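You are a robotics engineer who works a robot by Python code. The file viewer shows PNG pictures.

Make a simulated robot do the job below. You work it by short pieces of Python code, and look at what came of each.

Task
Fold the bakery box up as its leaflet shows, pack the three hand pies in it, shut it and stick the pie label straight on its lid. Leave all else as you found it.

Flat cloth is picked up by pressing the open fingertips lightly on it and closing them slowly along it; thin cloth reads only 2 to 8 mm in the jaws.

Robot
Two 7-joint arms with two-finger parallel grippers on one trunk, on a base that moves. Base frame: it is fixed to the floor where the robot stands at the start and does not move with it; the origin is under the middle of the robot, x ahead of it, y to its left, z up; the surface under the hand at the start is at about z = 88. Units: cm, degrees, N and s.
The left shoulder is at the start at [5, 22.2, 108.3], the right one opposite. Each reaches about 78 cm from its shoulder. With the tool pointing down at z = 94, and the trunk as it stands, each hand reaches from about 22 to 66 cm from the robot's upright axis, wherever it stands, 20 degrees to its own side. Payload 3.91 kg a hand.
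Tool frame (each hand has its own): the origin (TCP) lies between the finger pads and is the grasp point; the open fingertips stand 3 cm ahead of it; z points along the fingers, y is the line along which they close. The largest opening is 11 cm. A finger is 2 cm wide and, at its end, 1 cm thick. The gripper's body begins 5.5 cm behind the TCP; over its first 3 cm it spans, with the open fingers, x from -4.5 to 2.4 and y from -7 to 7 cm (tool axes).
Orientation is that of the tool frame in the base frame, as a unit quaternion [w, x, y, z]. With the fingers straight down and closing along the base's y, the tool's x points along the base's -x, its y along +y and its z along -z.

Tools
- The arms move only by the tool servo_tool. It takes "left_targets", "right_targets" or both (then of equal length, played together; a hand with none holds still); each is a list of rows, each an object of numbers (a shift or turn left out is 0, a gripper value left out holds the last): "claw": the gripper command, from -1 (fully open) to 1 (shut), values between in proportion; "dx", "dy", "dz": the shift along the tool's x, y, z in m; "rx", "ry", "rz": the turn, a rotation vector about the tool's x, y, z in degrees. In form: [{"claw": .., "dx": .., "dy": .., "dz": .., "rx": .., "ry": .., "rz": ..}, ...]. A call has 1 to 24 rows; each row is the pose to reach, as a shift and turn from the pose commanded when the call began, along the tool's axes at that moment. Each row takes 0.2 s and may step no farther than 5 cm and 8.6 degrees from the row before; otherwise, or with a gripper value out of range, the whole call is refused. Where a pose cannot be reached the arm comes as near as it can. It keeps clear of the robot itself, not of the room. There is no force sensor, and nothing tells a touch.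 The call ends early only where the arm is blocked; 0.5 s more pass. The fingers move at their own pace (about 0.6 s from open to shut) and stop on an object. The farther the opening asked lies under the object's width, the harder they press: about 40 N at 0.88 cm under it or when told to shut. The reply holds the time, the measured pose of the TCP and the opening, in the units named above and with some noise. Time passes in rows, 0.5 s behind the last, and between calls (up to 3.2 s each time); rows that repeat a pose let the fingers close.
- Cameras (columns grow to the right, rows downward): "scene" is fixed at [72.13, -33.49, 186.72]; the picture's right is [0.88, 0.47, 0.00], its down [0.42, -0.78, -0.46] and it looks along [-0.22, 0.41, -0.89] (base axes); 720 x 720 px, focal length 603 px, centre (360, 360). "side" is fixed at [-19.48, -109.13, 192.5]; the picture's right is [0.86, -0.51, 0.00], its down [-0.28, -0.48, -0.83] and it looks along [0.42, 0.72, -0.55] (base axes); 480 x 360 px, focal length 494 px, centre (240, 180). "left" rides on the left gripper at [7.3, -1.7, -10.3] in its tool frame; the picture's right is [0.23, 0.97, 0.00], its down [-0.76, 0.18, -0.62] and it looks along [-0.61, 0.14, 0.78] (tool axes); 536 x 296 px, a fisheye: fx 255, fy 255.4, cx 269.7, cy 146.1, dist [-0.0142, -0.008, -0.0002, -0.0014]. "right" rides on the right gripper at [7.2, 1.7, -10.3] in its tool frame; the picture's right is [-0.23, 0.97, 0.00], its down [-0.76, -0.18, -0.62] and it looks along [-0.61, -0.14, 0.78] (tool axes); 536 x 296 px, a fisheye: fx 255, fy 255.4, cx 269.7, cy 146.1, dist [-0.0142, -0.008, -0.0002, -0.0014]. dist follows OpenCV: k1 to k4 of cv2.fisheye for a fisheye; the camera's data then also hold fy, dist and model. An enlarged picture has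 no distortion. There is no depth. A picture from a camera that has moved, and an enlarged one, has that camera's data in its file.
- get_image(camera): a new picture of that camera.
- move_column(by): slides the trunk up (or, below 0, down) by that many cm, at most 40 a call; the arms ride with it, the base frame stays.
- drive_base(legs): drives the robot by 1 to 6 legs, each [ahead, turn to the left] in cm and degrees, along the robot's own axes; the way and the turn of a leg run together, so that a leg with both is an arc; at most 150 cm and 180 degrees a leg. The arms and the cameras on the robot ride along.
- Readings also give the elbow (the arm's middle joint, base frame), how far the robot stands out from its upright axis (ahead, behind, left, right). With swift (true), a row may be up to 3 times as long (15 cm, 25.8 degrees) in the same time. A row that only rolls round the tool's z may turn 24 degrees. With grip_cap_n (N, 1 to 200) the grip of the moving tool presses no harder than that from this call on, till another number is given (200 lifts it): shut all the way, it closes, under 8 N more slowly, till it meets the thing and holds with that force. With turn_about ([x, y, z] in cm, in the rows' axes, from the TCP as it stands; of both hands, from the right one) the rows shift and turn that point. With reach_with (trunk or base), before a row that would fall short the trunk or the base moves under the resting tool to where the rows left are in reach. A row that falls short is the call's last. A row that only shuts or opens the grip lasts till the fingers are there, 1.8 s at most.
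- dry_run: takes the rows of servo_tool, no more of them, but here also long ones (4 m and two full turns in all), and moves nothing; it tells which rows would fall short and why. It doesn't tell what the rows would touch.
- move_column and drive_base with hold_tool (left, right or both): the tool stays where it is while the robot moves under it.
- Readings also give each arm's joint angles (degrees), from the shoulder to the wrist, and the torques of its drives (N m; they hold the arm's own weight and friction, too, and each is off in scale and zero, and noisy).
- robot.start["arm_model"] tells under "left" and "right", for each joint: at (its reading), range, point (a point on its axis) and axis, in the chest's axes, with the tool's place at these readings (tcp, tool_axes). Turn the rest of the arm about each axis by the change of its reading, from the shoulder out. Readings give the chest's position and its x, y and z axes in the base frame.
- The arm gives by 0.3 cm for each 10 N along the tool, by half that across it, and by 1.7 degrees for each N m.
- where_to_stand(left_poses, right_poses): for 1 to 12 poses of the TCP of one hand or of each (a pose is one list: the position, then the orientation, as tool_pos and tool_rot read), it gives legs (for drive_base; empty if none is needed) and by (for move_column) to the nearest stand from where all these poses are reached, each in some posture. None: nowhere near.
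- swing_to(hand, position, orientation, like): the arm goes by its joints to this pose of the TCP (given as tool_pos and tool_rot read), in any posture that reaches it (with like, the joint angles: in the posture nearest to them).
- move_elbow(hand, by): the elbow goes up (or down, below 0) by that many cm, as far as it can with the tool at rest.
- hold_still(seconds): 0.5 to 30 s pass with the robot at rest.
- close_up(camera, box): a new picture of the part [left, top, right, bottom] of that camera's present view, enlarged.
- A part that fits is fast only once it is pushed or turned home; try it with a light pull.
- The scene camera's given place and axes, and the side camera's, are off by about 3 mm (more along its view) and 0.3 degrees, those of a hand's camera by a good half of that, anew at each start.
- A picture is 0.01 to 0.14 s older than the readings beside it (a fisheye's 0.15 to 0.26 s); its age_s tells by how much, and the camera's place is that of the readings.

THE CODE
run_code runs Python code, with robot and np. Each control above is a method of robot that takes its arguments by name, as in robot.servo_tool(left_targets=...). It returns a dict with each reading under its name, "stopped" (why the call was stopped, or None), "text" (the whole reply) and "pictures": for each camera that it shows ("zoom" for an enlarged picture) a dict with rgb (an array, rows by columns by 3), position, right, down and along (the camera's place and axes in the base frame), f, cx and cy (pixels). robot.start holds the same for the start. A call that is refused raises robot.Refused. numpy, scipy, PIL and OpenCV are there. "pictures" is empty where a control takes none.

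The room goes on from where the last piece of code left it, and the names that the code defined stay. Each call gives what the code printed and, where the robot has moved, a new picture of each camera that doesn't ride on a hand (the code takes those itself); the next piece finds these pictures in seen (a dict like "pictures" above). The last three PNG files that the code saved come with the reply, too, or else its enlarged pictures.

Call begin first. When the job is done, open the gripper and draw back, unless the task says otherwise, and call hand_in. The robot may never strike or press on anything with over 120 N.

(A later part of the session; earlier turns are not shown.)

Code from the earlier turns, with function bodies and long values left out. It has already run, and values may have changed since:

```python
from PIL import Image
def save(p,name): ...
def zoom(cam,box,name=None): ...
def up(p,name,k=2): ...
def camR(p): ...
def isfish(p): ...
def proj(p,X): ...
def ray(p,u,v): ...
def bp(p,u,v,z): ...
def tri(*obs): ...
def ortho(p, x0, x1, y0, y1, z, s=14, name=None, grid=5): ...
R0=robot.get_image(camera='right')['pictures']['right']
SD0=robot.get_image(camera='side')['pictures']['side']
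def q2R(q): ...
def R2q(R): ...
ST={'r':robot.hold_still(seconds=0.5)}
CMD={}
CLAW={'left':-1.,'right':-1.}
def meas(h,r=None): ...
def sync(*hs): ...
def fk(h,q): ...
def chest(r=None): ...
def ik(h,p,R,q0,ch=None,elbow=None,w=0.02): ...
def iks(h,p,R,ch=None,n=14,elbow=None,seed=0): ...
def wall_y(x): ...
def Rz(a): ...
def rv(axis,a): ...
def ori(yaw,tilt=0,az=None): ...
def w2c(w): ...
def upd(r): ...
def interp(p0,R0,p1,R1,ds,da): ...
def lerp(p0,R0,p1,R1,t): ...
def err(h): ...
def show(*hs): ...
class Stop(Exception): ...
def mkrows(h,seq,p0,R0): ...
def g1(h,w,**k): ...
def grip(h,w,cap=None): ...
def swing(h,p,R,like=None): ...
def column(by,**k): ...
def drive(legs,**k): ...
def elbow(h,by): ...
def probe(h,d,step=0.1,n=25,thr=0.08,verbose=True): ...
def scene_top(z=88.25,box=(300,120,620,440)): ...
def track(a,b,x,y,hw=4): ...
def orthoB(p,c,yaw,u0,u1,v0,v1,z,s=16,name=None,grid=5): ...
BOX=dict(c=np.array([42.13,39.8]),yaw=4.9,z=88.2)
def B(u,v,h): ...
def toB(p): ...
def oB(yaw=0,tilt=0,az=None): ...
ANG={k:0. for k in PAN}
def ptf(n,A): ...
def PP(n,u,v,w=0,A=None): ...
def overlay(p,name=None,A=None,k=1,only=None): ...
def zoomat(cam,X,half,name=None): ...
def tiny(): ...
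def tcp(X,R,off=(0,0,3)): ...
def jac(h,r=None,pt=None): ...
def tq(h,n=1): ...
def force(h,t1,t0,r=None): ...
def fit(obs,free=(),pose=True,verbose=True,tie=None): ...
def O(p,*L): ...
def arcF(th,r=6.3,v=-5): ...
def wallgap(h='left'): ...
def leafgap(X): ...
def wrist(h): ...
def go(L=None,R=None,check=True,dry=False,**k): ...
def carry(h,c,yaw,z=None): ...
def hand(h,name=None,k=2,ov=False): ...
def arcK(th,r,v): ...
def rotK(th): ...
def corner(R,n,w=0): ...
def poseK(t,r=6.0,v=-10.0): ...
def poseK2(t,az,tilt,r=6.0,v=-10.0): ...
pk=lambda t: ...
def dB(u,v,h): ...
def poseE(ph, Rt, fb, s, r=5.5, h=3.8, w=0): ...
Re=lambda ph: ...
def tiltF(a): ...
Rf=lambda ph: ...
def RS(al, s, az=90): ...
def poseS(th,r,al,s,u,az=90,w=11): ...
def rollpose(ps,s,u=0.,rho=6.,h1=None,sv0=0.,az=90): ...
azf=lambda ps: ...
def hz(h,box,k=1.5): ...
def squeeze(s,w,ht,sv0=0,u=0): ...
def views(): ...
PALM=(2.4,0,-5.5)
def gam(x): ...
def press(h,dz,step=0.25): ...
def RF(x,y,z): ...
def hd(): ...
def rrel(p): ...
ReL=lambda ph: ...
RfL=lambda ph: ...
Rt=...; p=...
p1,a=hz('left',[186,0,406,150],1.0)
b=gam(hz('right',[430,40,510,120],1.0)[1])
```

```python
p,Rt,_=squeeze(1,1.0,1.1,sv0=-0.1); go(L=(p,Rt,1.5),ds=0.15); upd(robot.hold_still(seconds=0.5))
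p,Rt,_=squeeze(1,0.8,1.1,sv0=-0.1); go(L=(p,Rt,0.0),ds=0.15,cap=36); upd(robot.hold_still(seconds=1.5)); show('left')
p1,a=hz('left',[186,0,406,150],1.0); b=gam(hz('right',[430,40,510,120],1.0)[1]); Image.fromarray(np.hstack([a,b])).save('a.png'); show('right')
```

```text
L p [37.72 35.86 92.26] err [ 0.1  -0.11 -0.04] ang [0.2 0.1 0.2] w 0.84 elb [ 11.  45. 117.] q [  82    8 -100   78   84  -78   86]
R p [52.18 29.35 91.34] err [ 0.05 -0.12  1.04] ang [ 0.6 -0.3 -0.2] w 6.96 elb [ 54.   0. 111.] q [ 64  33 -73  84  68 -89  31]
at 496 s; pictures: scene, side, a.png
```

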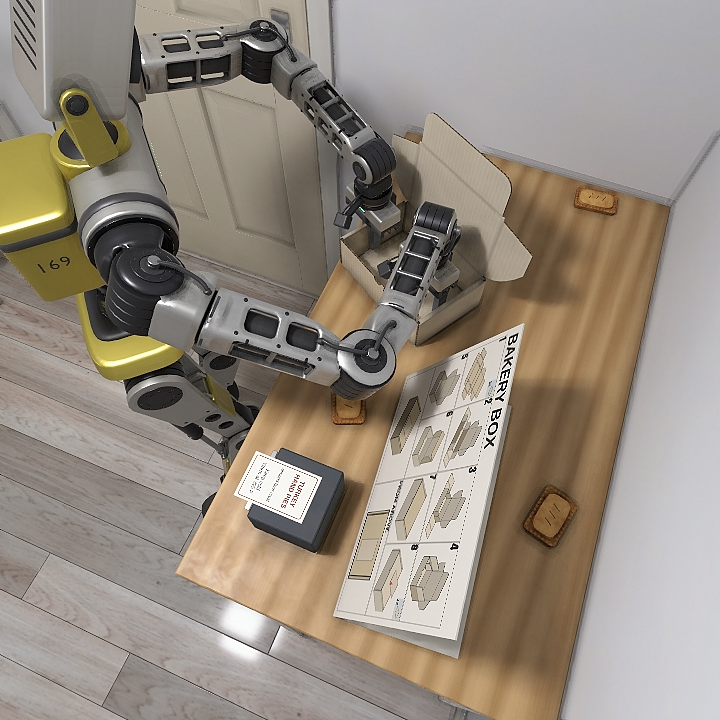

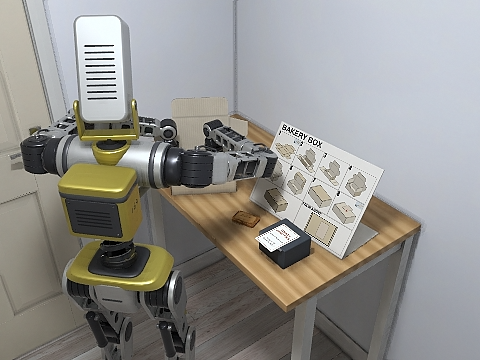

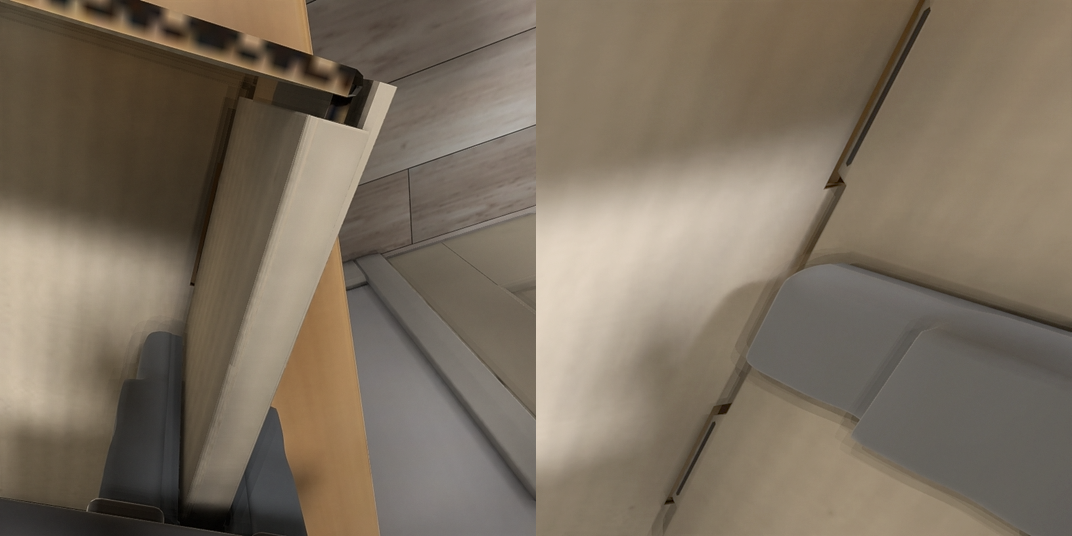

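```python
vmid=toB(meas('left')[0])[1]; print(vmid)
go(L=(None,None,1.3),cap=10); go(L=(None,None,1.0)); upd(robot.hold_still(seconds=0.5)); show('left')
Rt=oB(0,25,0); pp=tcp(B(-1.2,vmid,8.9),Rt,PALM)
go(L=(pp,Rt),ds=0.3,da=2.5); show('left')
for i in range(10):
    press('left',0.25); p,R=meas('left'); e=err('left')[0][2]
    print(round(toB(p+R@PALM)[2],2),round(toB(p+R@[1,0,3])[2],2),round(e,2),ST['r']['left_gripper_width'],np.array(ST['r']['left_joint torques']))
    if e>0.95: break
upd(robot.hold_still(seconds=8)); a=gam(hz('right',[430,40,510,120],1.0)[1])
CLAW['left']=w2c(3.0); press('left',-0.3,0.1); upd(robot.hold_still(seconds=1)); b=gam(hz('right',[430,40,510,120],1.0)[1]); show('left')
press('left',-2.5,0.4); upd(robot.hold_still(seconds=2)); c=gam(hz('right',[430,40,510,120],1.0)[1]); show()
Image.fromarray(np.hstack([a,b,c])).save('a.png')
```

```text
11.388264725371688
L p [37.55 36.   92.3 ] err [-0.07  0.03  0.  ] ang [ 0.2  0.1 -0.2] w 1.54 elb [ 11.  44. 117.] q [  82    8 -100   78   84  -78   86]
L p [38.97 38.48 93.02] err [-0.2  -0.41 -0.11] ang [-0.5  0.  -0.5] w 1.29 elb [ 11.  44. 120.] q [  86    6 -108   87   62  -75  104]
8.83 1.71 0.17 1.09 [13.14 -0.01  4.95 -1.55 -1.1  -0.27  0.09]
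8.78 1.68 0.39 1.14 [10.87 -0.3   3.97 -2.02 -1.06  0.49  0.12]
8.56 1.47 0.43 1.15 [ 9.92 -0.73  3.58 -1.44 -0.56  0.72  0.1 ]
8.31 1.23 0.44 1.15 [ 9.58 -0.75  3.74 -0.51 -0.44  0.82  0.13]
8.18 1.1 0.56 1.13 [ 8.46 -1.55  3.63 -0.57  0.01  0.91  0.06]
8.12 1.04 0.75 1.12 [ 7.44 -1.1   2.26 -0.56  0.29  0.63  0.02]
8.04 0.95 0.91 1.15 [ 5.48 -2.17  1.57 -0.5   0.53  1.06  0.08]
8.0 0.91 1.12 1.11 [ 4.59 -0.99  0.67 -0.46  0.61  1.04  0.04]
L p [39.09 38.65 92.02] err [-0.08 -0.24  0.59] ang [-0.8 -0.3 -0.3] w 2.97 elb [ 12.  44. 119.] q [  85    6 -108   86   60  -74  103]
L p [39.15 38.8  93.81] err [-0.02 -0.09 -0.12] ang [ 0.1 -0.  -0.1] w 2.97 elb [ 11.  44. 120.] q [  86    7 -107   88   61  -77  103]
R p [52.29 29.46 91.32] err [ 0.16 -0.01  1.02] ang [ 0.6 -0.1 -0.4] w 6.95 elb [ 54.   0. 111.] q [ 63  33 -73  84  68 -89  31]
at 518 s; pictures: scene, side, a.png
```

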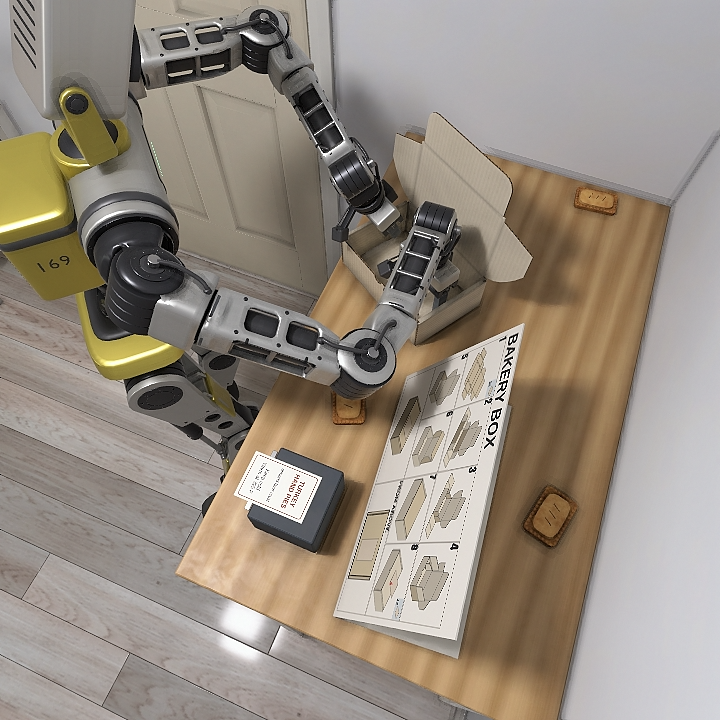

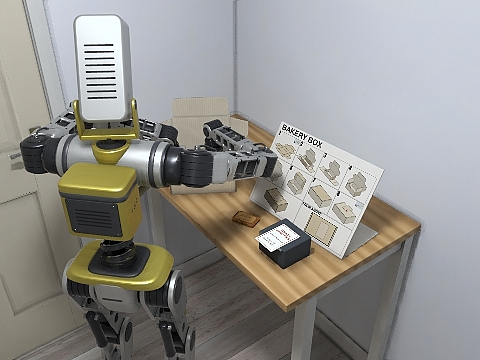

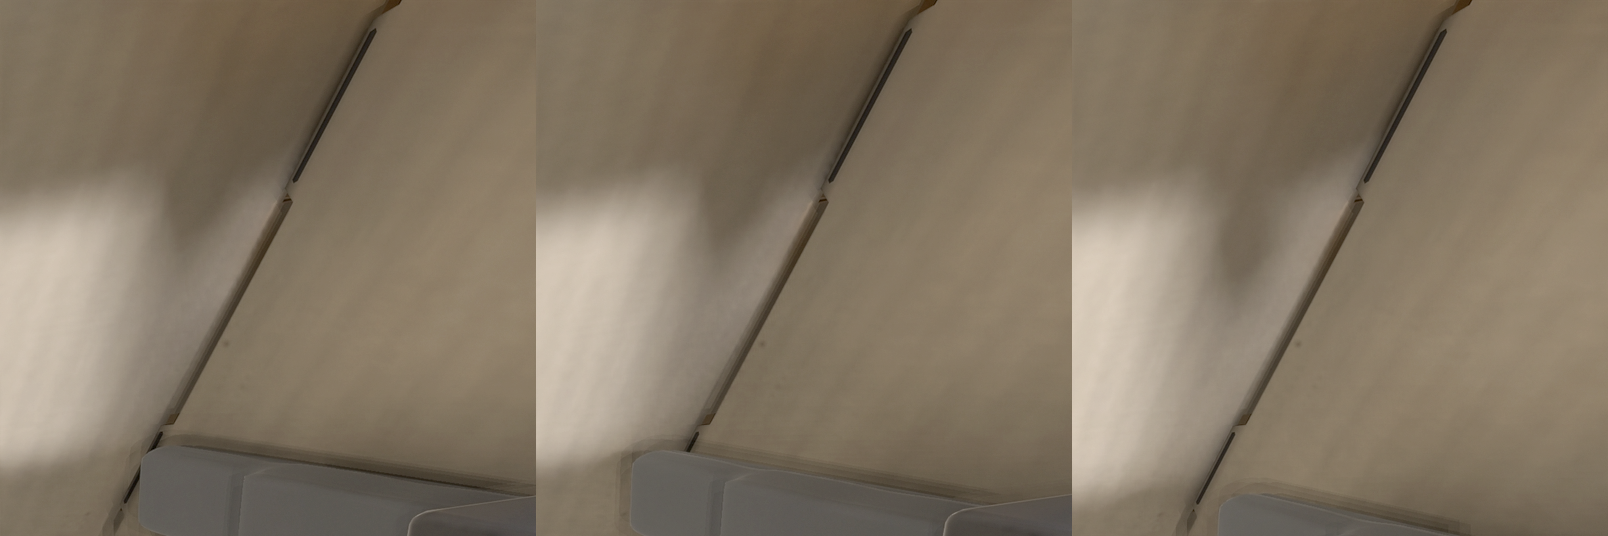

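```python
vmid=toB(meas('left')[0])[1]; print(vmid)
go(L=(tcp(B(-2.2,11.35,8.5),Rt,PALM),Rt),ds=0.3)
go(L=(None,None,0),cap=36); upd(robot.hold_still(seconds=1.5)); show('left'); a=gam(hz('right',[430,40,510,120],1.0)[1])
if ST['r']['left_gripper_width']>0.92:
    go(L=(None,None,1.4)); go(L=(None,None,0),cap=38); upd(robot.hold_still(seconds=1.5)); show('left')
go(L=(None,None,0),cap=9); upd(robot.hold_still(seconds=1)); show('left')
for i in range(10):
    press('left',0.25); p,R=meas('left'); e=err('left')[0][2]
    print(round(toB(p+R@PALM)[2],2),round(toB(p+R@[1,0,3])[2],2),round(e,2),ST['r']['left_gripper_width'],np.array(ST['r']['left_joint torques']))
    if e>1.15: break
upd(robot.hold_still(seconds=3)); b=gam(hz('right',[430,40,510,120],1.0)[1]); show()
Image.fromarray(np.hstack([a,b])).save('a.png')
```

```text
11.367190659222523
L p [38.73 37.96 92.73] err [-0.04 -0.01  0.  ] ang [ 0.2 -0.2 -0.6] w 0.91 elb [ 11.  44. 120.] q [  86    6 -109   89   61  -76  106]
L p [38.74 37.96 92.72] err [-0.03 -0.01 -0.01] ang [ 0.2 -0.  -0.6] w 0.89 elb [ 12.  44. 119.] q [  86    6 -109   89   61  -76  106]
8.47 1.38 0.24 0.89 [10.43 -0.56  5.03  0.21  0.01  0.21  0.28]
8.47 1.38 0.49 0.9 [ 9.44 -1.56  4.35 -0.99 -0.09  0.6   0.2 ]
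8.39 1.3 0.66 0.94 [ 8.18 -2.66  3.59 -0.77 -0.04  1.33  0.26]
8.25 1.16 0.77 0.95 [ 7.18 -2.94  2.97 -0.12  0.3   1.32  0.27]
8.03 0.93 0.79 0.95 [ 7.1  -1.68  2.35 -0.17  0.06  1.17  0.14]
7.98 0.88 0.99 0.99 [ 5.39 -2.78  1.64 -0.1   0.34  1.63  0.15]
7.85 0.72 1.08 0.99 [ 4.02 -2.94  1.17  0.03  0.46  1.85  0.16]
7.81 0.67 1.28 1.0 [ 2.84 -2.78  0.36  0.23  0.55  2.06  0.14]
L p [38.75 37.87 91.86] err [-0.02 -0.1   1.13] ang [-0.5  0.2 -0.3] w 1.0 elb [ 12.  44. 119.] q [  85    6 -109   88   60  -76  105]
R p [52.26 29.43 91.32] err [ 0.13 -0.04  1.02] ang [ 0.9 -0.5 -0.3] w 6.91 elb [ 54.   1. 111.] q [ 64  34 -73  84  68 -89  31]
at 531 s; pictures: scene, side, a.png
```

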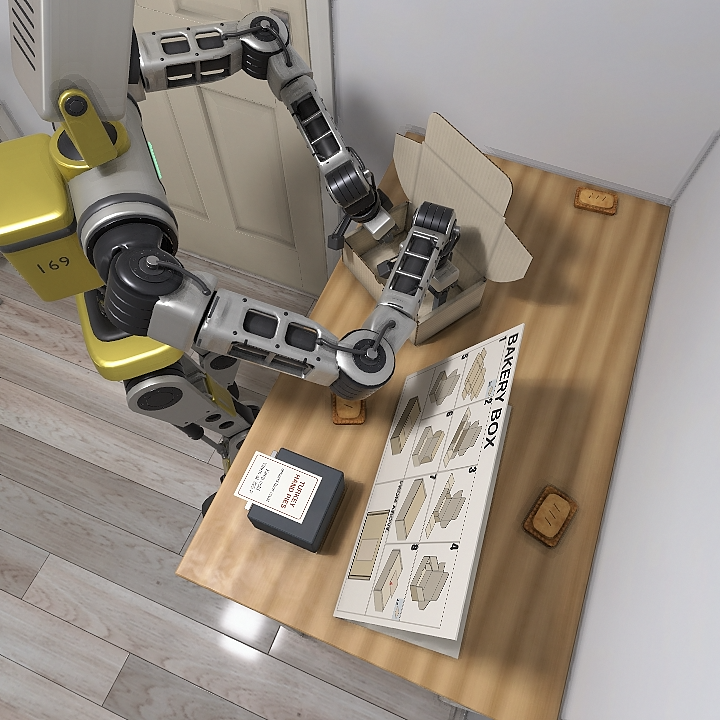

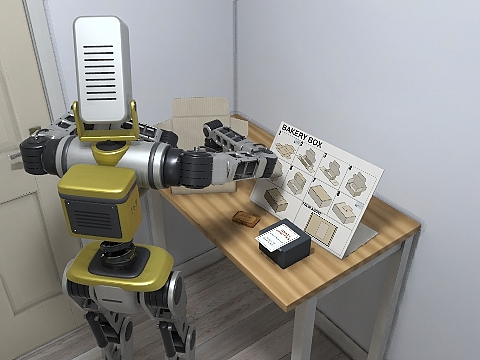

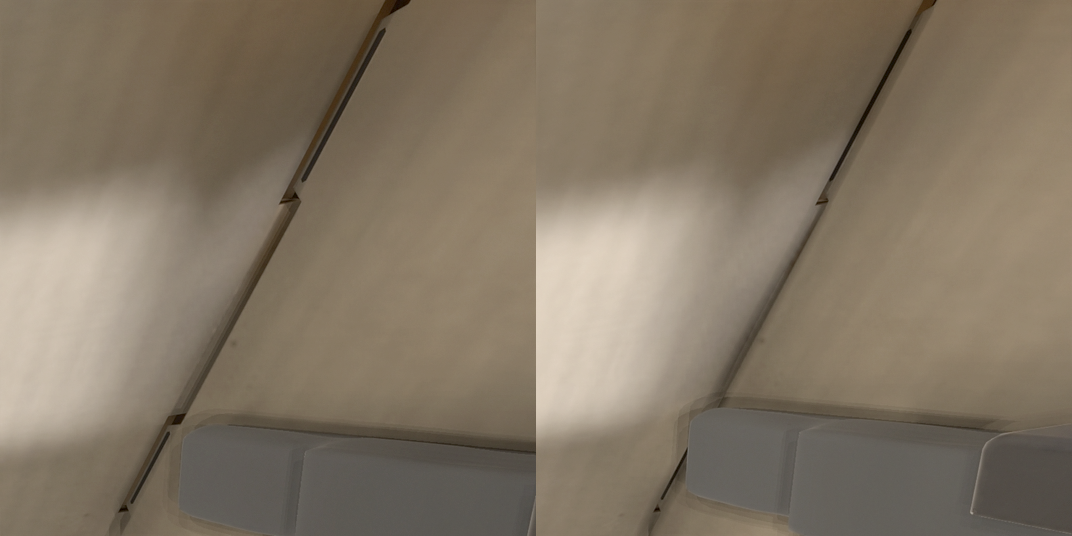

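```python
upd(robot.hold_still(seconds=8))
CLAW['left']=w2c(3.0); press('left',-0.3,0.1); upd(robot.hold_still(seconds=1))
press('left',-2.5,0.4); go(L=(CMD['left'][0]+dB(-1.5,0,8),None),ds=1.5); upd(robot.hold_still(seconds=5))
b=gam(hz('right',[430,40,510,120],1.0)[1]); c=gam(hz('right',[470,70,510,110],1.0)[1]); show()
Image.fromarray(np.hstack([b,c])).save('a.png')
press('right',-1.6,0.4); go(R=(CMD['right'][0]+dB(0,3,11),None),ds=1.5)
hand('right','b.png');
```

```text
L p [ 38.22  36.53 101.52] err [ 0.1  -0.08 -0.01] ang [ 0.4 -0.1 -0.3] w 2.95 elb [ 11.  45. 124.] q [  95    8 -102   96   69  -84  105]
R p [52.27 29.43 91.32] err [ 0.14 -0.04  1.02] ang [ 0.5 -0.2 -0.3] w 6.91 elb [ 54.   1. 111.] q [ 64  33 -73  84  68 -89  31]
at 552 s; pictures: scene, side, a.png, b.png
```

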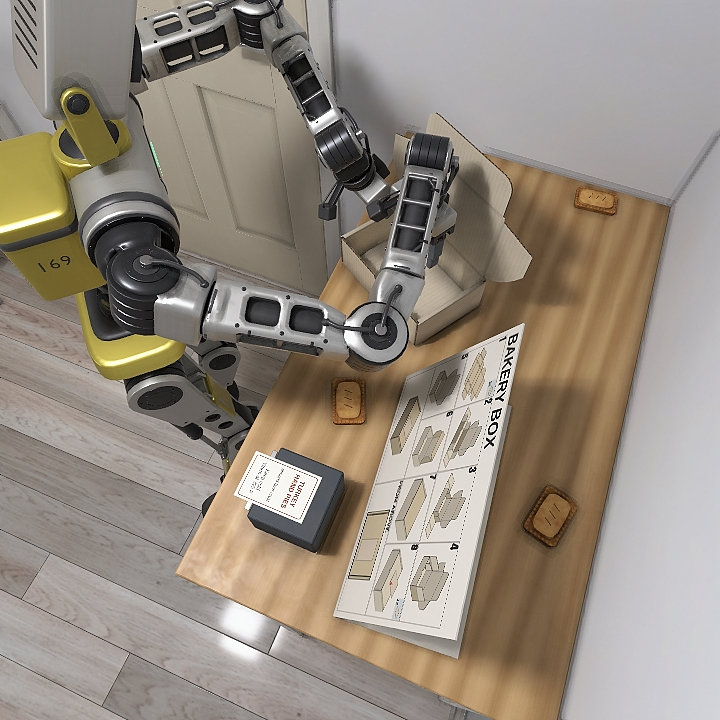

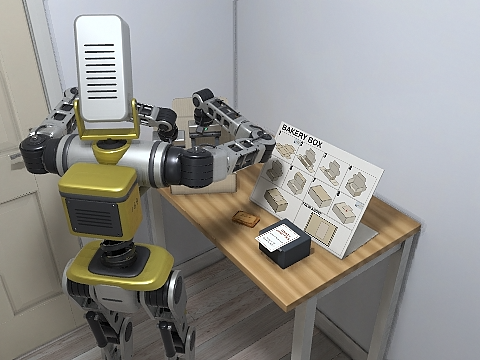

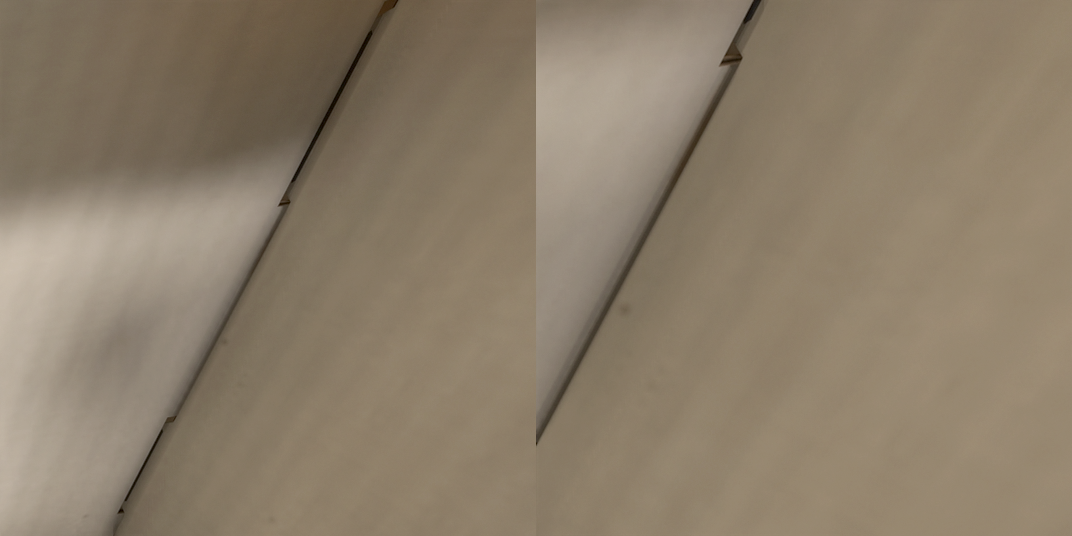

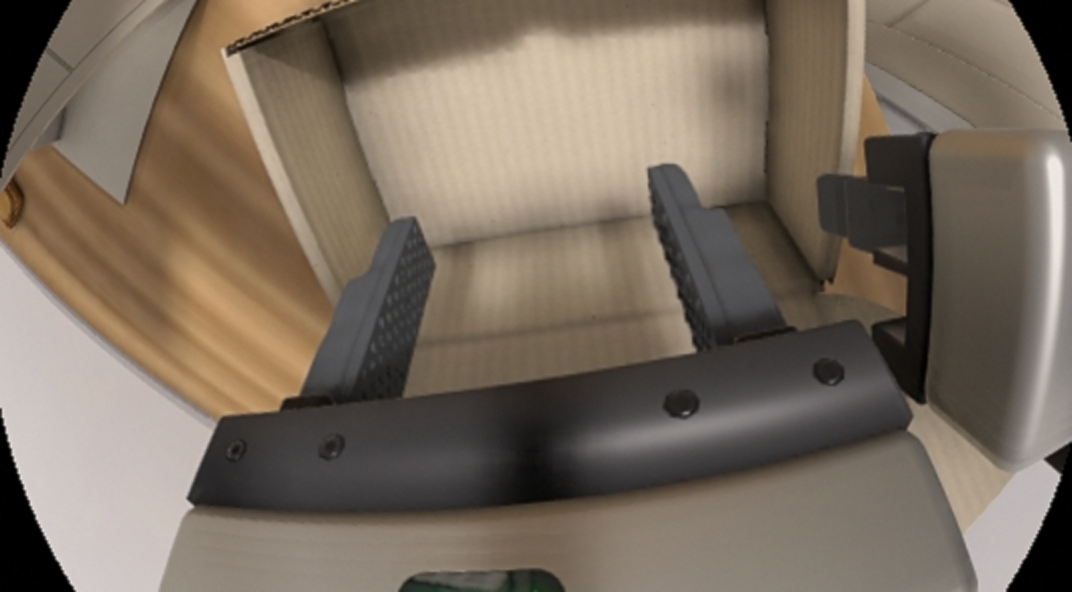

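```python
for uv in [(90,93),(131,160),(78,100),(55,78)]: print('fridge',bp(R0,*uv,0))
for uv in [(420,350),(479,330),(479,359)]: print('side floor',bp(SD0,*uv,0))
P1=zoom('scene',[320,370,380,430]); P2=zoom('scene',[566,170,626,230]); P3=zoom('scene',[510,476,590,556])
a=ortho(P1,42,58,-5,11,90,s=30,grid=2); b=ortho(P2,67,83,60,76,90,s=30,grid=2); c=ortho(P3,80,96,-7,9,90,s=30,grid=2)
Image.fromarray(np.hstack([a,b,c])).save('a.png')
s1=zoom('side',[228,203,264,230]); s2=zoom('side',[198,112,234,139]); s3=zoom('side',[40,215,240,360])
Image.fromarray(np.hstack([s1['rgb'],s2['rgb'],s3['rgb']]).astype(np.uint8)).save('b.png')
```

```text
fridge [  53.94 -123.59    0.  ]
fridge [ 111.2 -122.7   -0. ]
fridge [  54.62 -137.57    0.  ]
fridge [  32.44 -149.07    0.  ]
side floor [127.22 -25.36   0.  ]
side floor [160.54 -31.8    0.  ]
side floor [146.54 -42.5    0.  ]
at 552 s; pictures: a.png, b.png
```

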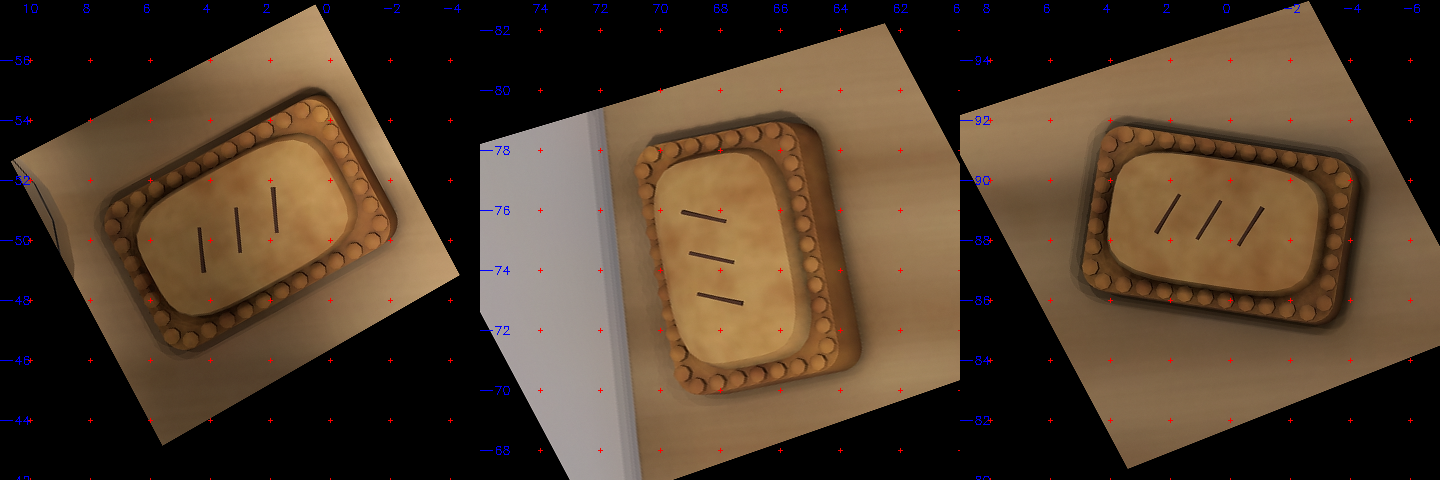

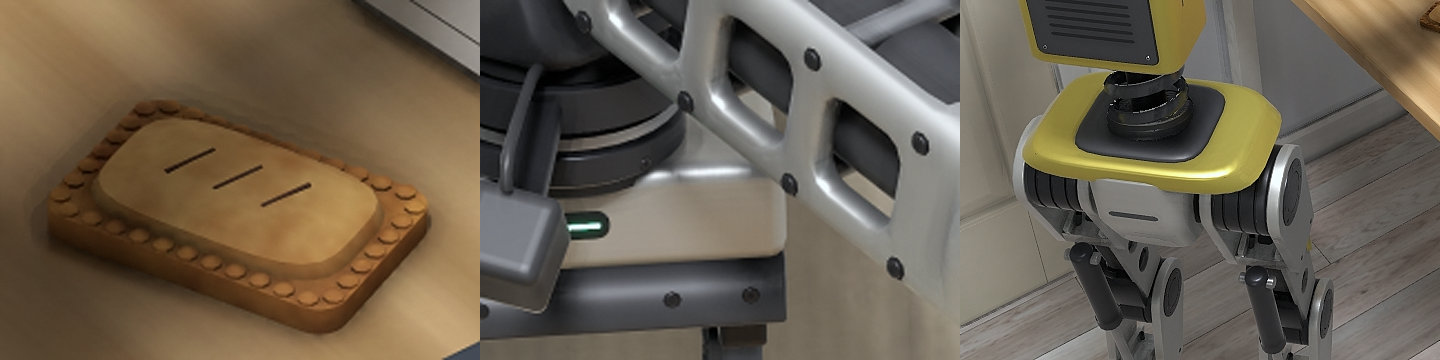

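```python
PIE={1:(np.array([50.4,3.1]),117.3),2:(np.array([74.5,68.3]),11),3:(np.array([88.7,0.7]),81.7)}
go(L=[(CMD['left'][0]+[0,0,3],None),(RF(35,24,106),ori(hd(),22),0)])
go(R=(B(1,0,10),oB(0),11)); Rp=hand('right')
ims=[]
for s in(-1,1):
    u,v=proj(Rp,B(0,10.9*s,0)); ims.append(gam(hz('right',[int(u-40),int(max(0,v-40)),int(u+40),int(max(0,v-40)+80)],1.2)[1]))
Image.fromarray(np.hstack(ims)).save('a.png'); ANG.update(SL=90,PL=90,IL=90,FEL=90,KEL=90,F=89,K=86)
Image.fromarray(overlay(Rp,k=2,only=['base','F','K','PR','PL'])).save('b.png'); show()
```

```text
L p [ 11.03  44.59 105.89] err [-0.16 -0.15 -0.11] ang [ 0.2 -0.2 -0. ] w 0.02 elb [-21.  46. 124.] q [ 107   74 -103  143   74  -81   71]
R p [48.33 31.73 98.22] err [-0.12 -0.17  0.02] ang [ 0.1 -0.1  0.2] w 10.94 elb [ 54.   4. 113.] q [ 71  29 -70  88  72 -99  40]
at 557 s; pictures: scene, side, a.png, b.png
```

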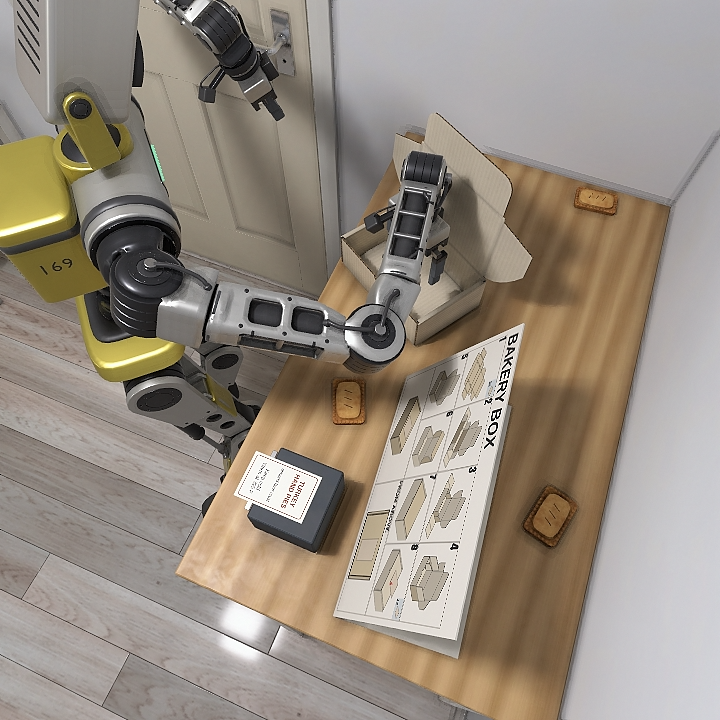

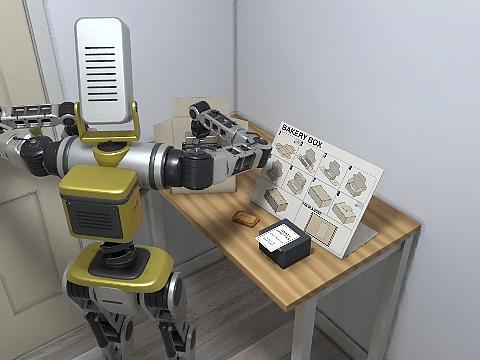

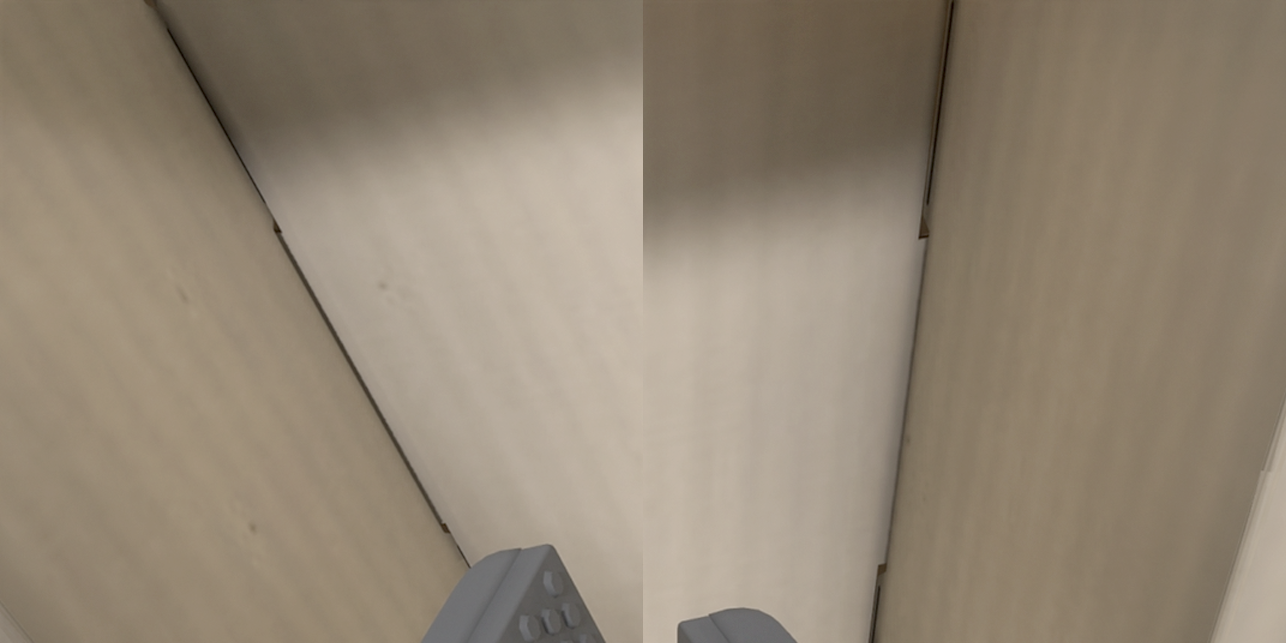

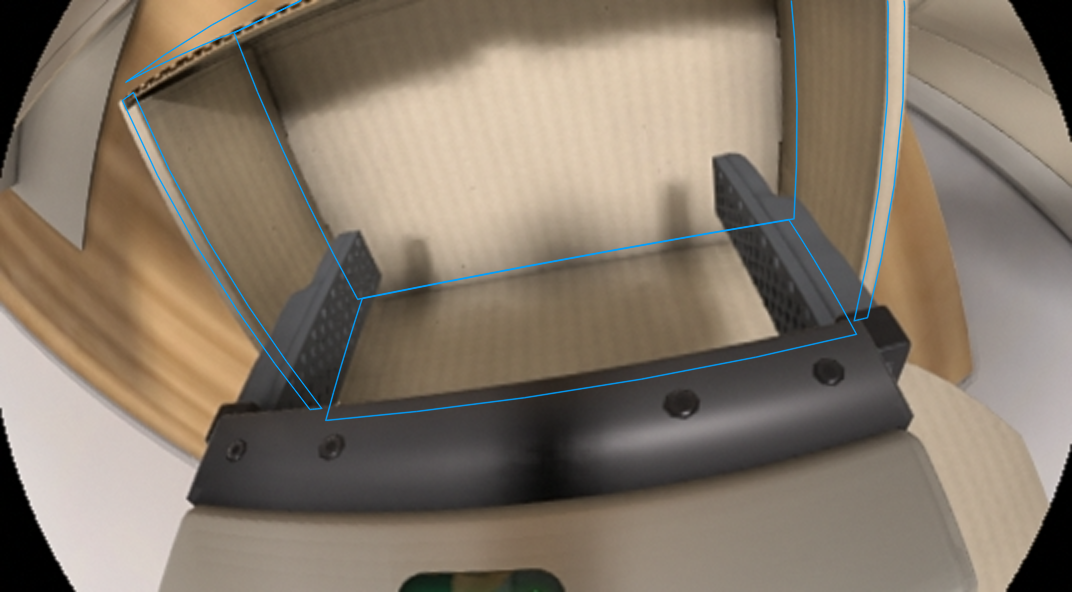

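```python
zs=[]
for s in(-1,1):
    u,v=proj(Rp,B(0,10.9*s,0)); zs.append(zoom('right',[int(u-40),int(max(0,v-40)),int(u+40),int(max(0,v-40)+80)]))
fit(O(zs[0],('base',-2.5,-10.95,277/1.2,230/1.2),('base',2.5,-10.95,446/1.2,527/1.2))+O(zs[1],('base',-2.5,10.95,276/1.2,237/1.2),('base',2.5,10.95,235/1.2,567/1.2)))
Rt=oB(0,25,0)
go(R=[(B(0,-5,13),oB(0),3),(tcp(B(-1.5,-11.35,17.5),Rt,PALM),Rt)]); show('right')
go(R=(tcp(B(-1.5,-11.35,8.7),Rt,PALM),Rt),ds=1); show('right')
go(R=(None,None,0),cap=28); upd(robot.hold_still(seconds=1.2)); show('right')
go(R=(None,None,0),cap=8); upd(robot.hold_still(seconds=0.7))
for i in range(10):
    press('right',0.25); p,R=meas('right'); e=err('right')[0][2]
    print(round(toB(p+R@PALM)[2],2),round(toB(p+R@[1,0,3])[2],2),round(e,2),ST['r']['right_gripper_width'],np.array(ST['r']['right_joint torques']))
    if e>1.2: break
upd(robot.hold_still(seconds=10))
CLAW['right']=w2c(3.0); press('right',-0.3,0.1); upd(robot.hold_still(seconds=1)); press('right',-2.5,0.4)
go(R=(CMD['right'][0]+dB(-1,0,8),None),ds=1.5); go(R=[(B(0,-5,13),oB(0)),(B(1,0,10),oB(0),11)]); Rp=hand('right')
ims=[];zs=[]
for s in(-1,1):
    u,v=proj(Rp,B(0,10.9*s,0)); z_,i_=hz('right',[int(u-40),int(max(0,v-40)),int(u+40),int(max(0,v-40)+80)],1.2); ims.append(gam(i_)); zs.append(z_)
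Image.fromarray(np.hstack(ims)).save('a.png')
```

```text
c [48.46 31.48] yaw 63.3 {} res [4. 2. 3. 2.]
R p [ 59.82  28.92 101.8 ] err [-0.13 -0.15  0.07] ang [0.  0.  0.2] w 7.92 elb [ 56.  -7. 115.] q [ 67  49 -64  98  64 -78  30]
R p [60.   29.02 92.99] err [ 0.05 -0.05  0.06] ang [-0.1 -0.4 -0.1] w 4.03 elb [ 55.  -7. 111.] q [ 58  47 -67  94  56 -68  31]
R p [60.01 29.01 93.01] err [ 0.06 -0.06  0.08] ang [ 0.1 -0.1  0. ] w 0.92 elb [ 55.  -7. 111.] q [ 58  48 -67  94  56 -68  31]
8.77 1.67 0.33 0.92 [ 9.31  1.95  4.57  0.89 -0.2   0.38 -0.02]
8.77 1.67 0.58 0.92 [7.44 1.57 3.23 1.09 0.02 0.04 0.1 ]
8.77 1.67 0.83 0.92 [ 5.46  1.16  1.4  -0.01  0.2   0.05  0.01]
8.77 1.67 1.08 0.92 [ 3.6   0.79  0.11 -0.23  0.47 -0.12  0.  ]
8.77 1.67 1.33 0.92 [ 1.96  0.72 -0.87 -0.9   0.46 -0.03  0.01]
at 585 s; pictures: scene, side, a.png
```

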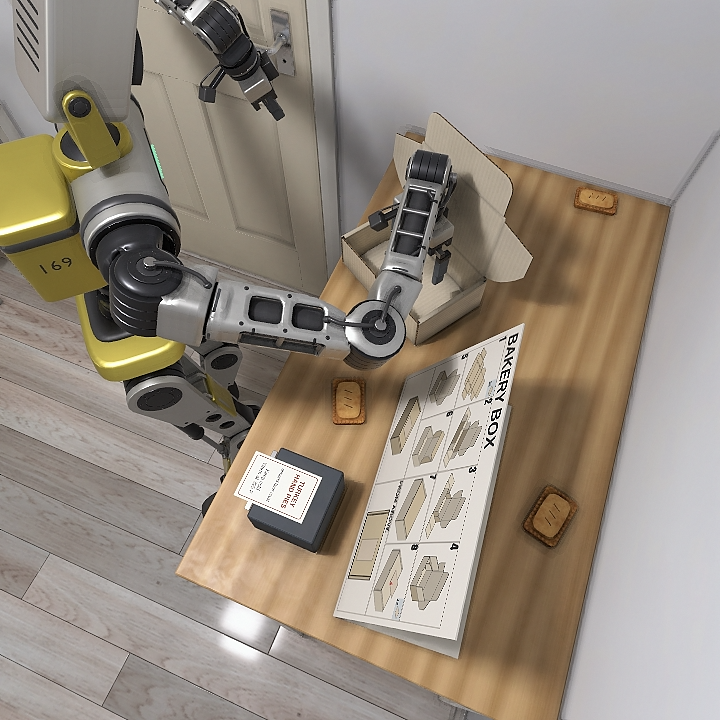

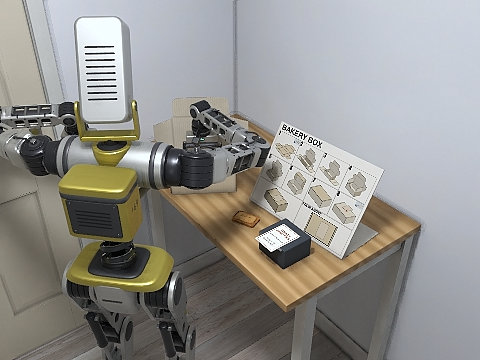

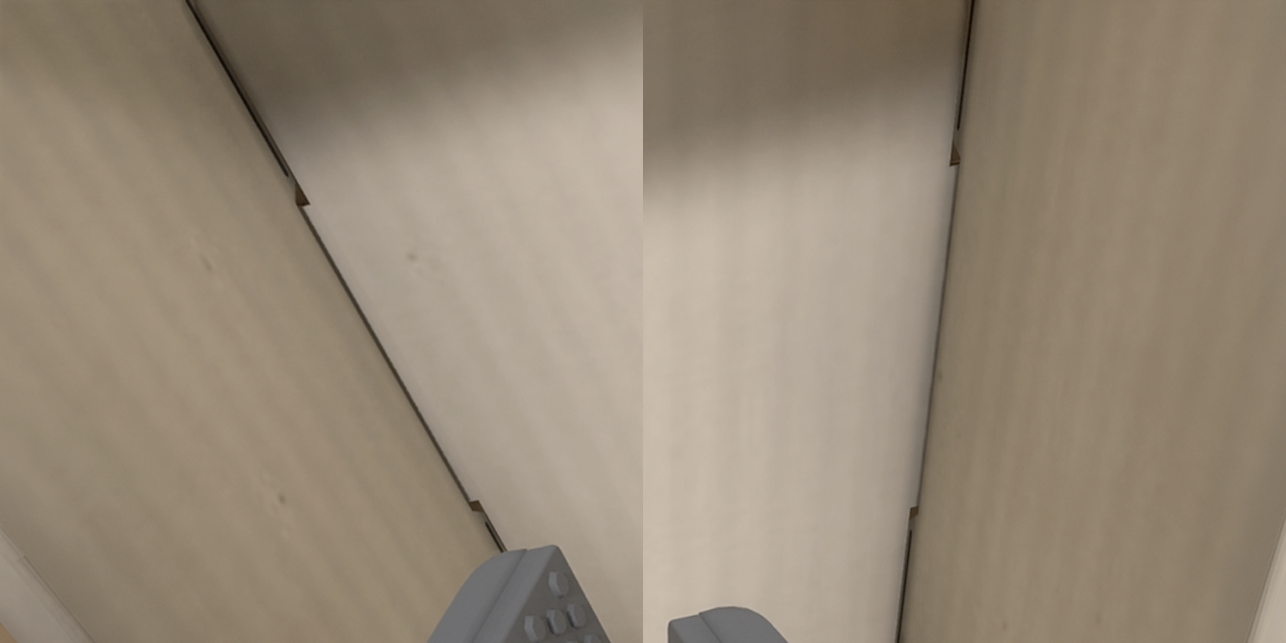

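```python
fit(O(zs[0],('base',-2.5,-10.95,304/1.2,206/1.2),('base',2.5,-10.95,474/1.2,502/1.2))+O(zs[1],('base',-2.5,10.95,309/1.2,165/1.2),('base',2.5,10.95,269/1.2,510/1.2)))
go(R=(B(0,-4,13),oB(0),0),cap=30); go(R=(B(0,-11.25,13),None)); go(R=(B(0,-11.25,11.6),None),ds=0.7)
for i in range(10):
    press('right',0.25); e=err('right')[0][2]; print(round(toB(meas('right')[0])[2]-3,2),round(e,2),end=' | ')
    if e>1.15: break
upd(robot.hold_still(seconds=8)); press('right',-3,0.4); print()
go(R=[(B(-2,-7,14),oB(20),3.5),(B(-7.75,-1,13.5),oB(90))],da=8); show('right')
go(R=(B(-7.75,-1,6.2),None),ds=1.2); grip('right',0,cap=20); upd(robot.hold_still(seconds=0.7)); show('right')
c0=BOX['c'].copy(); y0=BOX['yaw']; way=[]
for c,y in [((46,30.5),58),((43.5,29.5),48),((43,29),38),((43,29),28),((43,29),18),((43.5,28),10),((45,26),5.7)]:
    way.append(carry('right',c,y,88.35))
    print(round(min(leafgap(np.array([*c,88.2])+Rz(y)@x) for x in ([9.8,-17.6,14.4],[10,-17.6,19.7],[7.7,-11.8,0],[-7.7,-11.8,0])),1),end=' ')
go(R=way,ds=1.0,da=3.5); BOX.update(c=np.array([45,26.]),yaw=5.7); go(R=(CMD['right'][0]-[0,0,0.15],None)); show('right')
grip('right',3.5,cap=30); go(R=(CMD['right'][0]+[0,0,8],None)); 
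Za=zoomat('scene',B(0,0,10),150); overlay(Za,'a.png');
```

```text
c [48.29 31.76] yaw 63.4 {} res [3. 4. 3. 3.]
8.51 0.16 | 8.16 0.06 | 8.11 0.26 | 8.0 0.4 | 7.99 0.64 | 8.03 0.93 | 8.0 1.15 | 
R p [ 45.72  24.18 101.52] err [ 0.01 -0.21 -0.18] ang [ 0.4 -0.1 -0.1] w 3.53 elb [ 56.  -3. 115.] q [  73   42  -71  110   80 -101  -38]
R p [45.71 24.27 94.58] err [ 0.   -0.12  0.18] ang [ 0.3 -0.1  0. ] w 0.27 elb [ 55.  -3. 112.] q [ 66  41 -76 107  72 -93 -40]
7.4 10.4 7.9 6.2 6.5 6.6 4.1 R p [37.21 24.27 94.42] err [-0.18  0.03  0.02] ang [ 0.2 -0.3  0.1] w 0.27 elb [ 53.   0. 109.] q [  59   32  -72  116   66 -101   32]
at 616 s; pictures: scene, side, a.png
```

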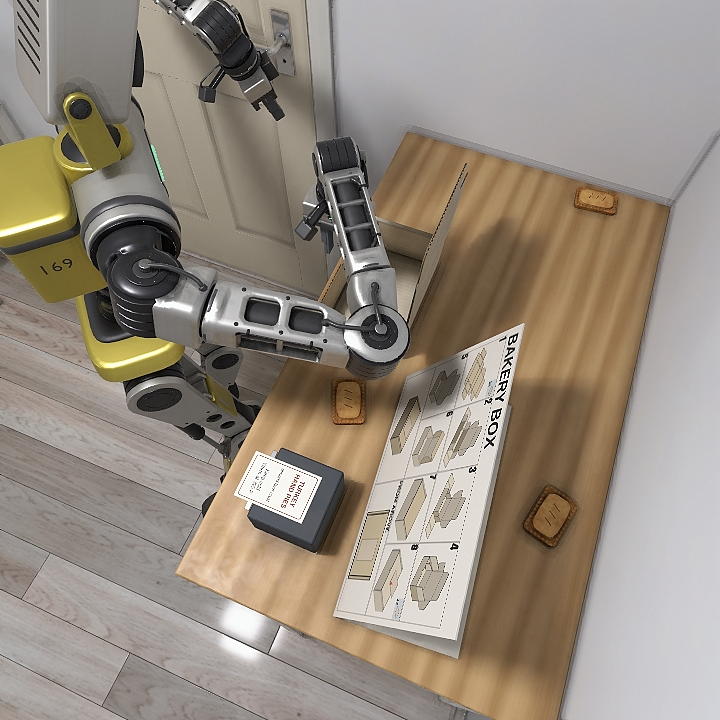

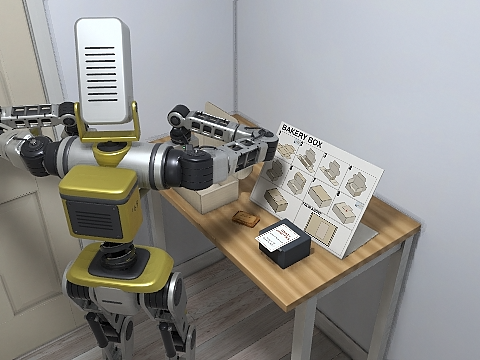

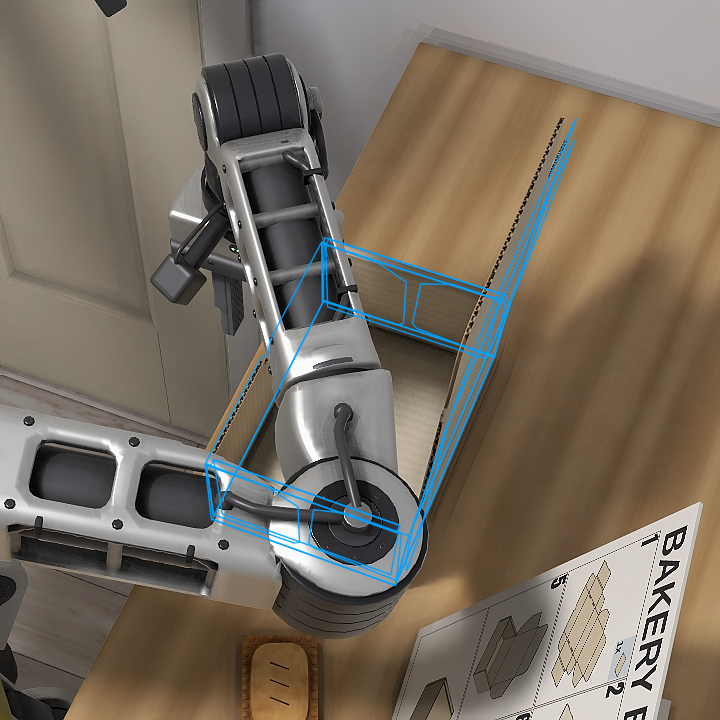

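```python
go(R=[(np.array([33,16,105.]),ori(80,10,50)),(RF(34,-16,106),ori(hd(),20),11)],da=7); show('right')
drive([[-8,0]])
go(L=(RF(39,10,107),ori(hd(),32))); elbow('left',-14); print(rrel(ST['r']['left_elbow']),rrel(ST['r']['right_elbow']))
drive([[0,-95],[-27,0]]); print(wallgap())
```

```text
Traceback (most recent call last):
  File "code86", line 2, in <module>
    go(R=[(np.array([33,16,105.]),ori(80,10,50)),(RF(34,-16,106),ori(hd(),20),11)],da=7); show('right')
    ~~^^^^^^^^^^^^^^^^^^^^^^^^^^^^^^^^^^^^^^^^^^^^^^^^^^^^^^^^^^^^^^^^^^^^^^^^^^^^^^^^^^
  File "code27", line 10, in go
    if 'every row is in reach' not in t: raise Stop(t)
                                         ^^^^^^^^^^^^^
Stop: right hand would fall short: row 4 (row 4: joint 4 at its end (1 is at the shoulder); short by 0.3 cm and 1.0 degrees; another posture of the arm reaches the last pose; with reach_with the robot looks for a place from which the rows are in reach)
at 616 s; pictures: scene, side
```

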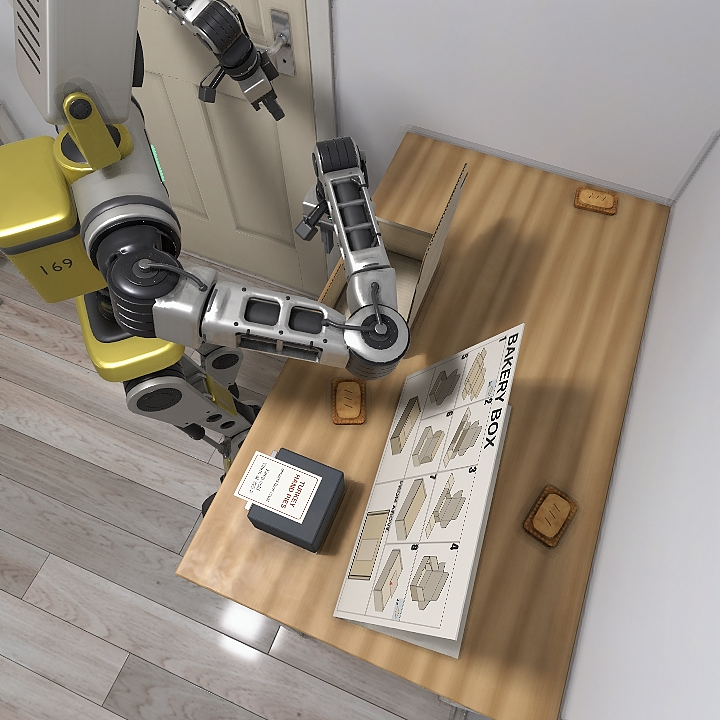

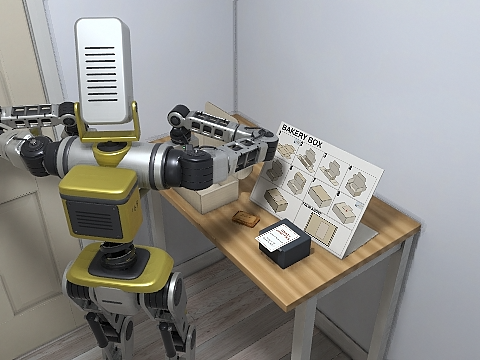

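```python
drive([[-9,0]])
go(R=(RF(37,-15,106),ori(hd(),20),11),da=7); show('right')
go(L=(RF(40,10,107),ori(hd(),32))); elbow('left',-14); print(rrel(ST['r']['left_elbow']),rrel(ST['r']['right_elbow']))
drive([[0,-95],[-27,0]]); print(wallgap())
```

```text
None [1.38, -4.5, 50.2] [41.5, 29.3, 56.2, 43.3]
R p [ 36.35  14.4  106.01] err [-0.24  0.08  0.01] ang [ 0.2 -0.  -0.1] w 10.98 elb [ 51. -12. 117.] q [  76   47  -70  134   69 -101   81]
None
L p [ 19.5   32.65 107.  ] err [0.23 0.06 0.  ] ang [-0.3  0.1  0.1] w 0.02 elb [ -8.  42. 114.] q [  71   34  -67  131   52 -108   82]
[ 29.69  37.24 113.68] [ 26.3  -42.61 117.48]
None [-17.66, 15.22, -46.3] [42.6, 29.3, 43.9, 49.3]
44.53699999999999
at 630 s; pictures: scene, side
```

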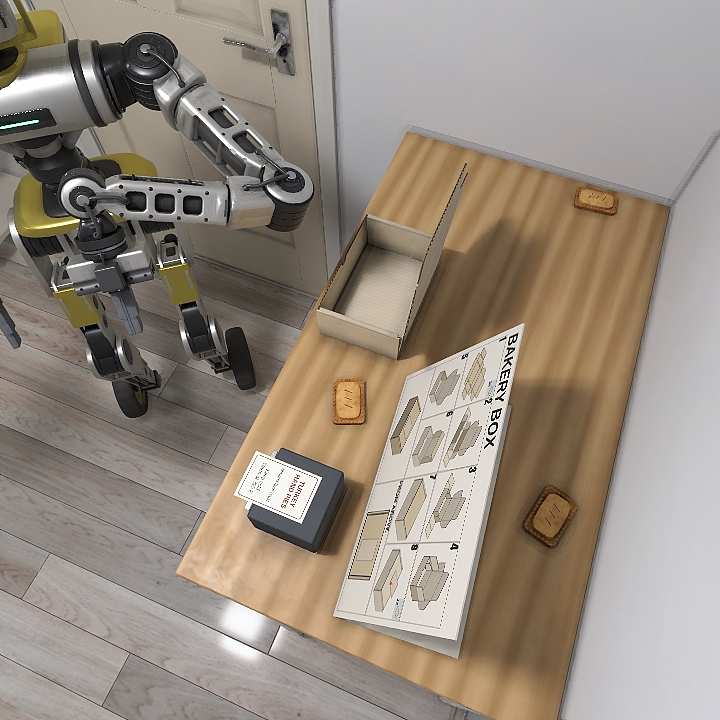

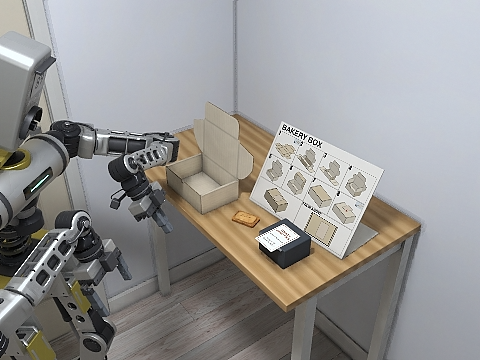

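```python
Zc=zoomat('scene',B(2,0,12),130); Zs=zoomat('side',B(2,0,12),70)
a=overlay(Zc); b=overlay(Zs,k=2); Image.fromarray(np.hstack([a,b[:,120:840]])).save('a.png')
drive([[0,51]]); print(wallgap()); drive([[20,0]]); show(); print(wallgap())
```

```text
None [-17.63, 15.61, 5.4] [42.6, 29.3, 43.9, 49.3]
6.902000000000001
None [1.76, 16.98, 5.5] [42.6, 29.3, 43.9, 49.3]
L p [ 41.2   31.01 107.1 ] err [0. 0. 0.] ang [0. 0. 0.] w 0.02 elb [ 28.  57. 114.] q [  71   34  -67  131   52 -108   82]
R p [ 40.41   6.1  105.82] err [0. 0. 0.] ang [0. 0. 0.] w 10.98 elb [ 33. -23. 117.] q [  77   47  -71  134   70 -100   81]
6.7790000000000035
at 635 s; pictures: scene, side, a.png
```

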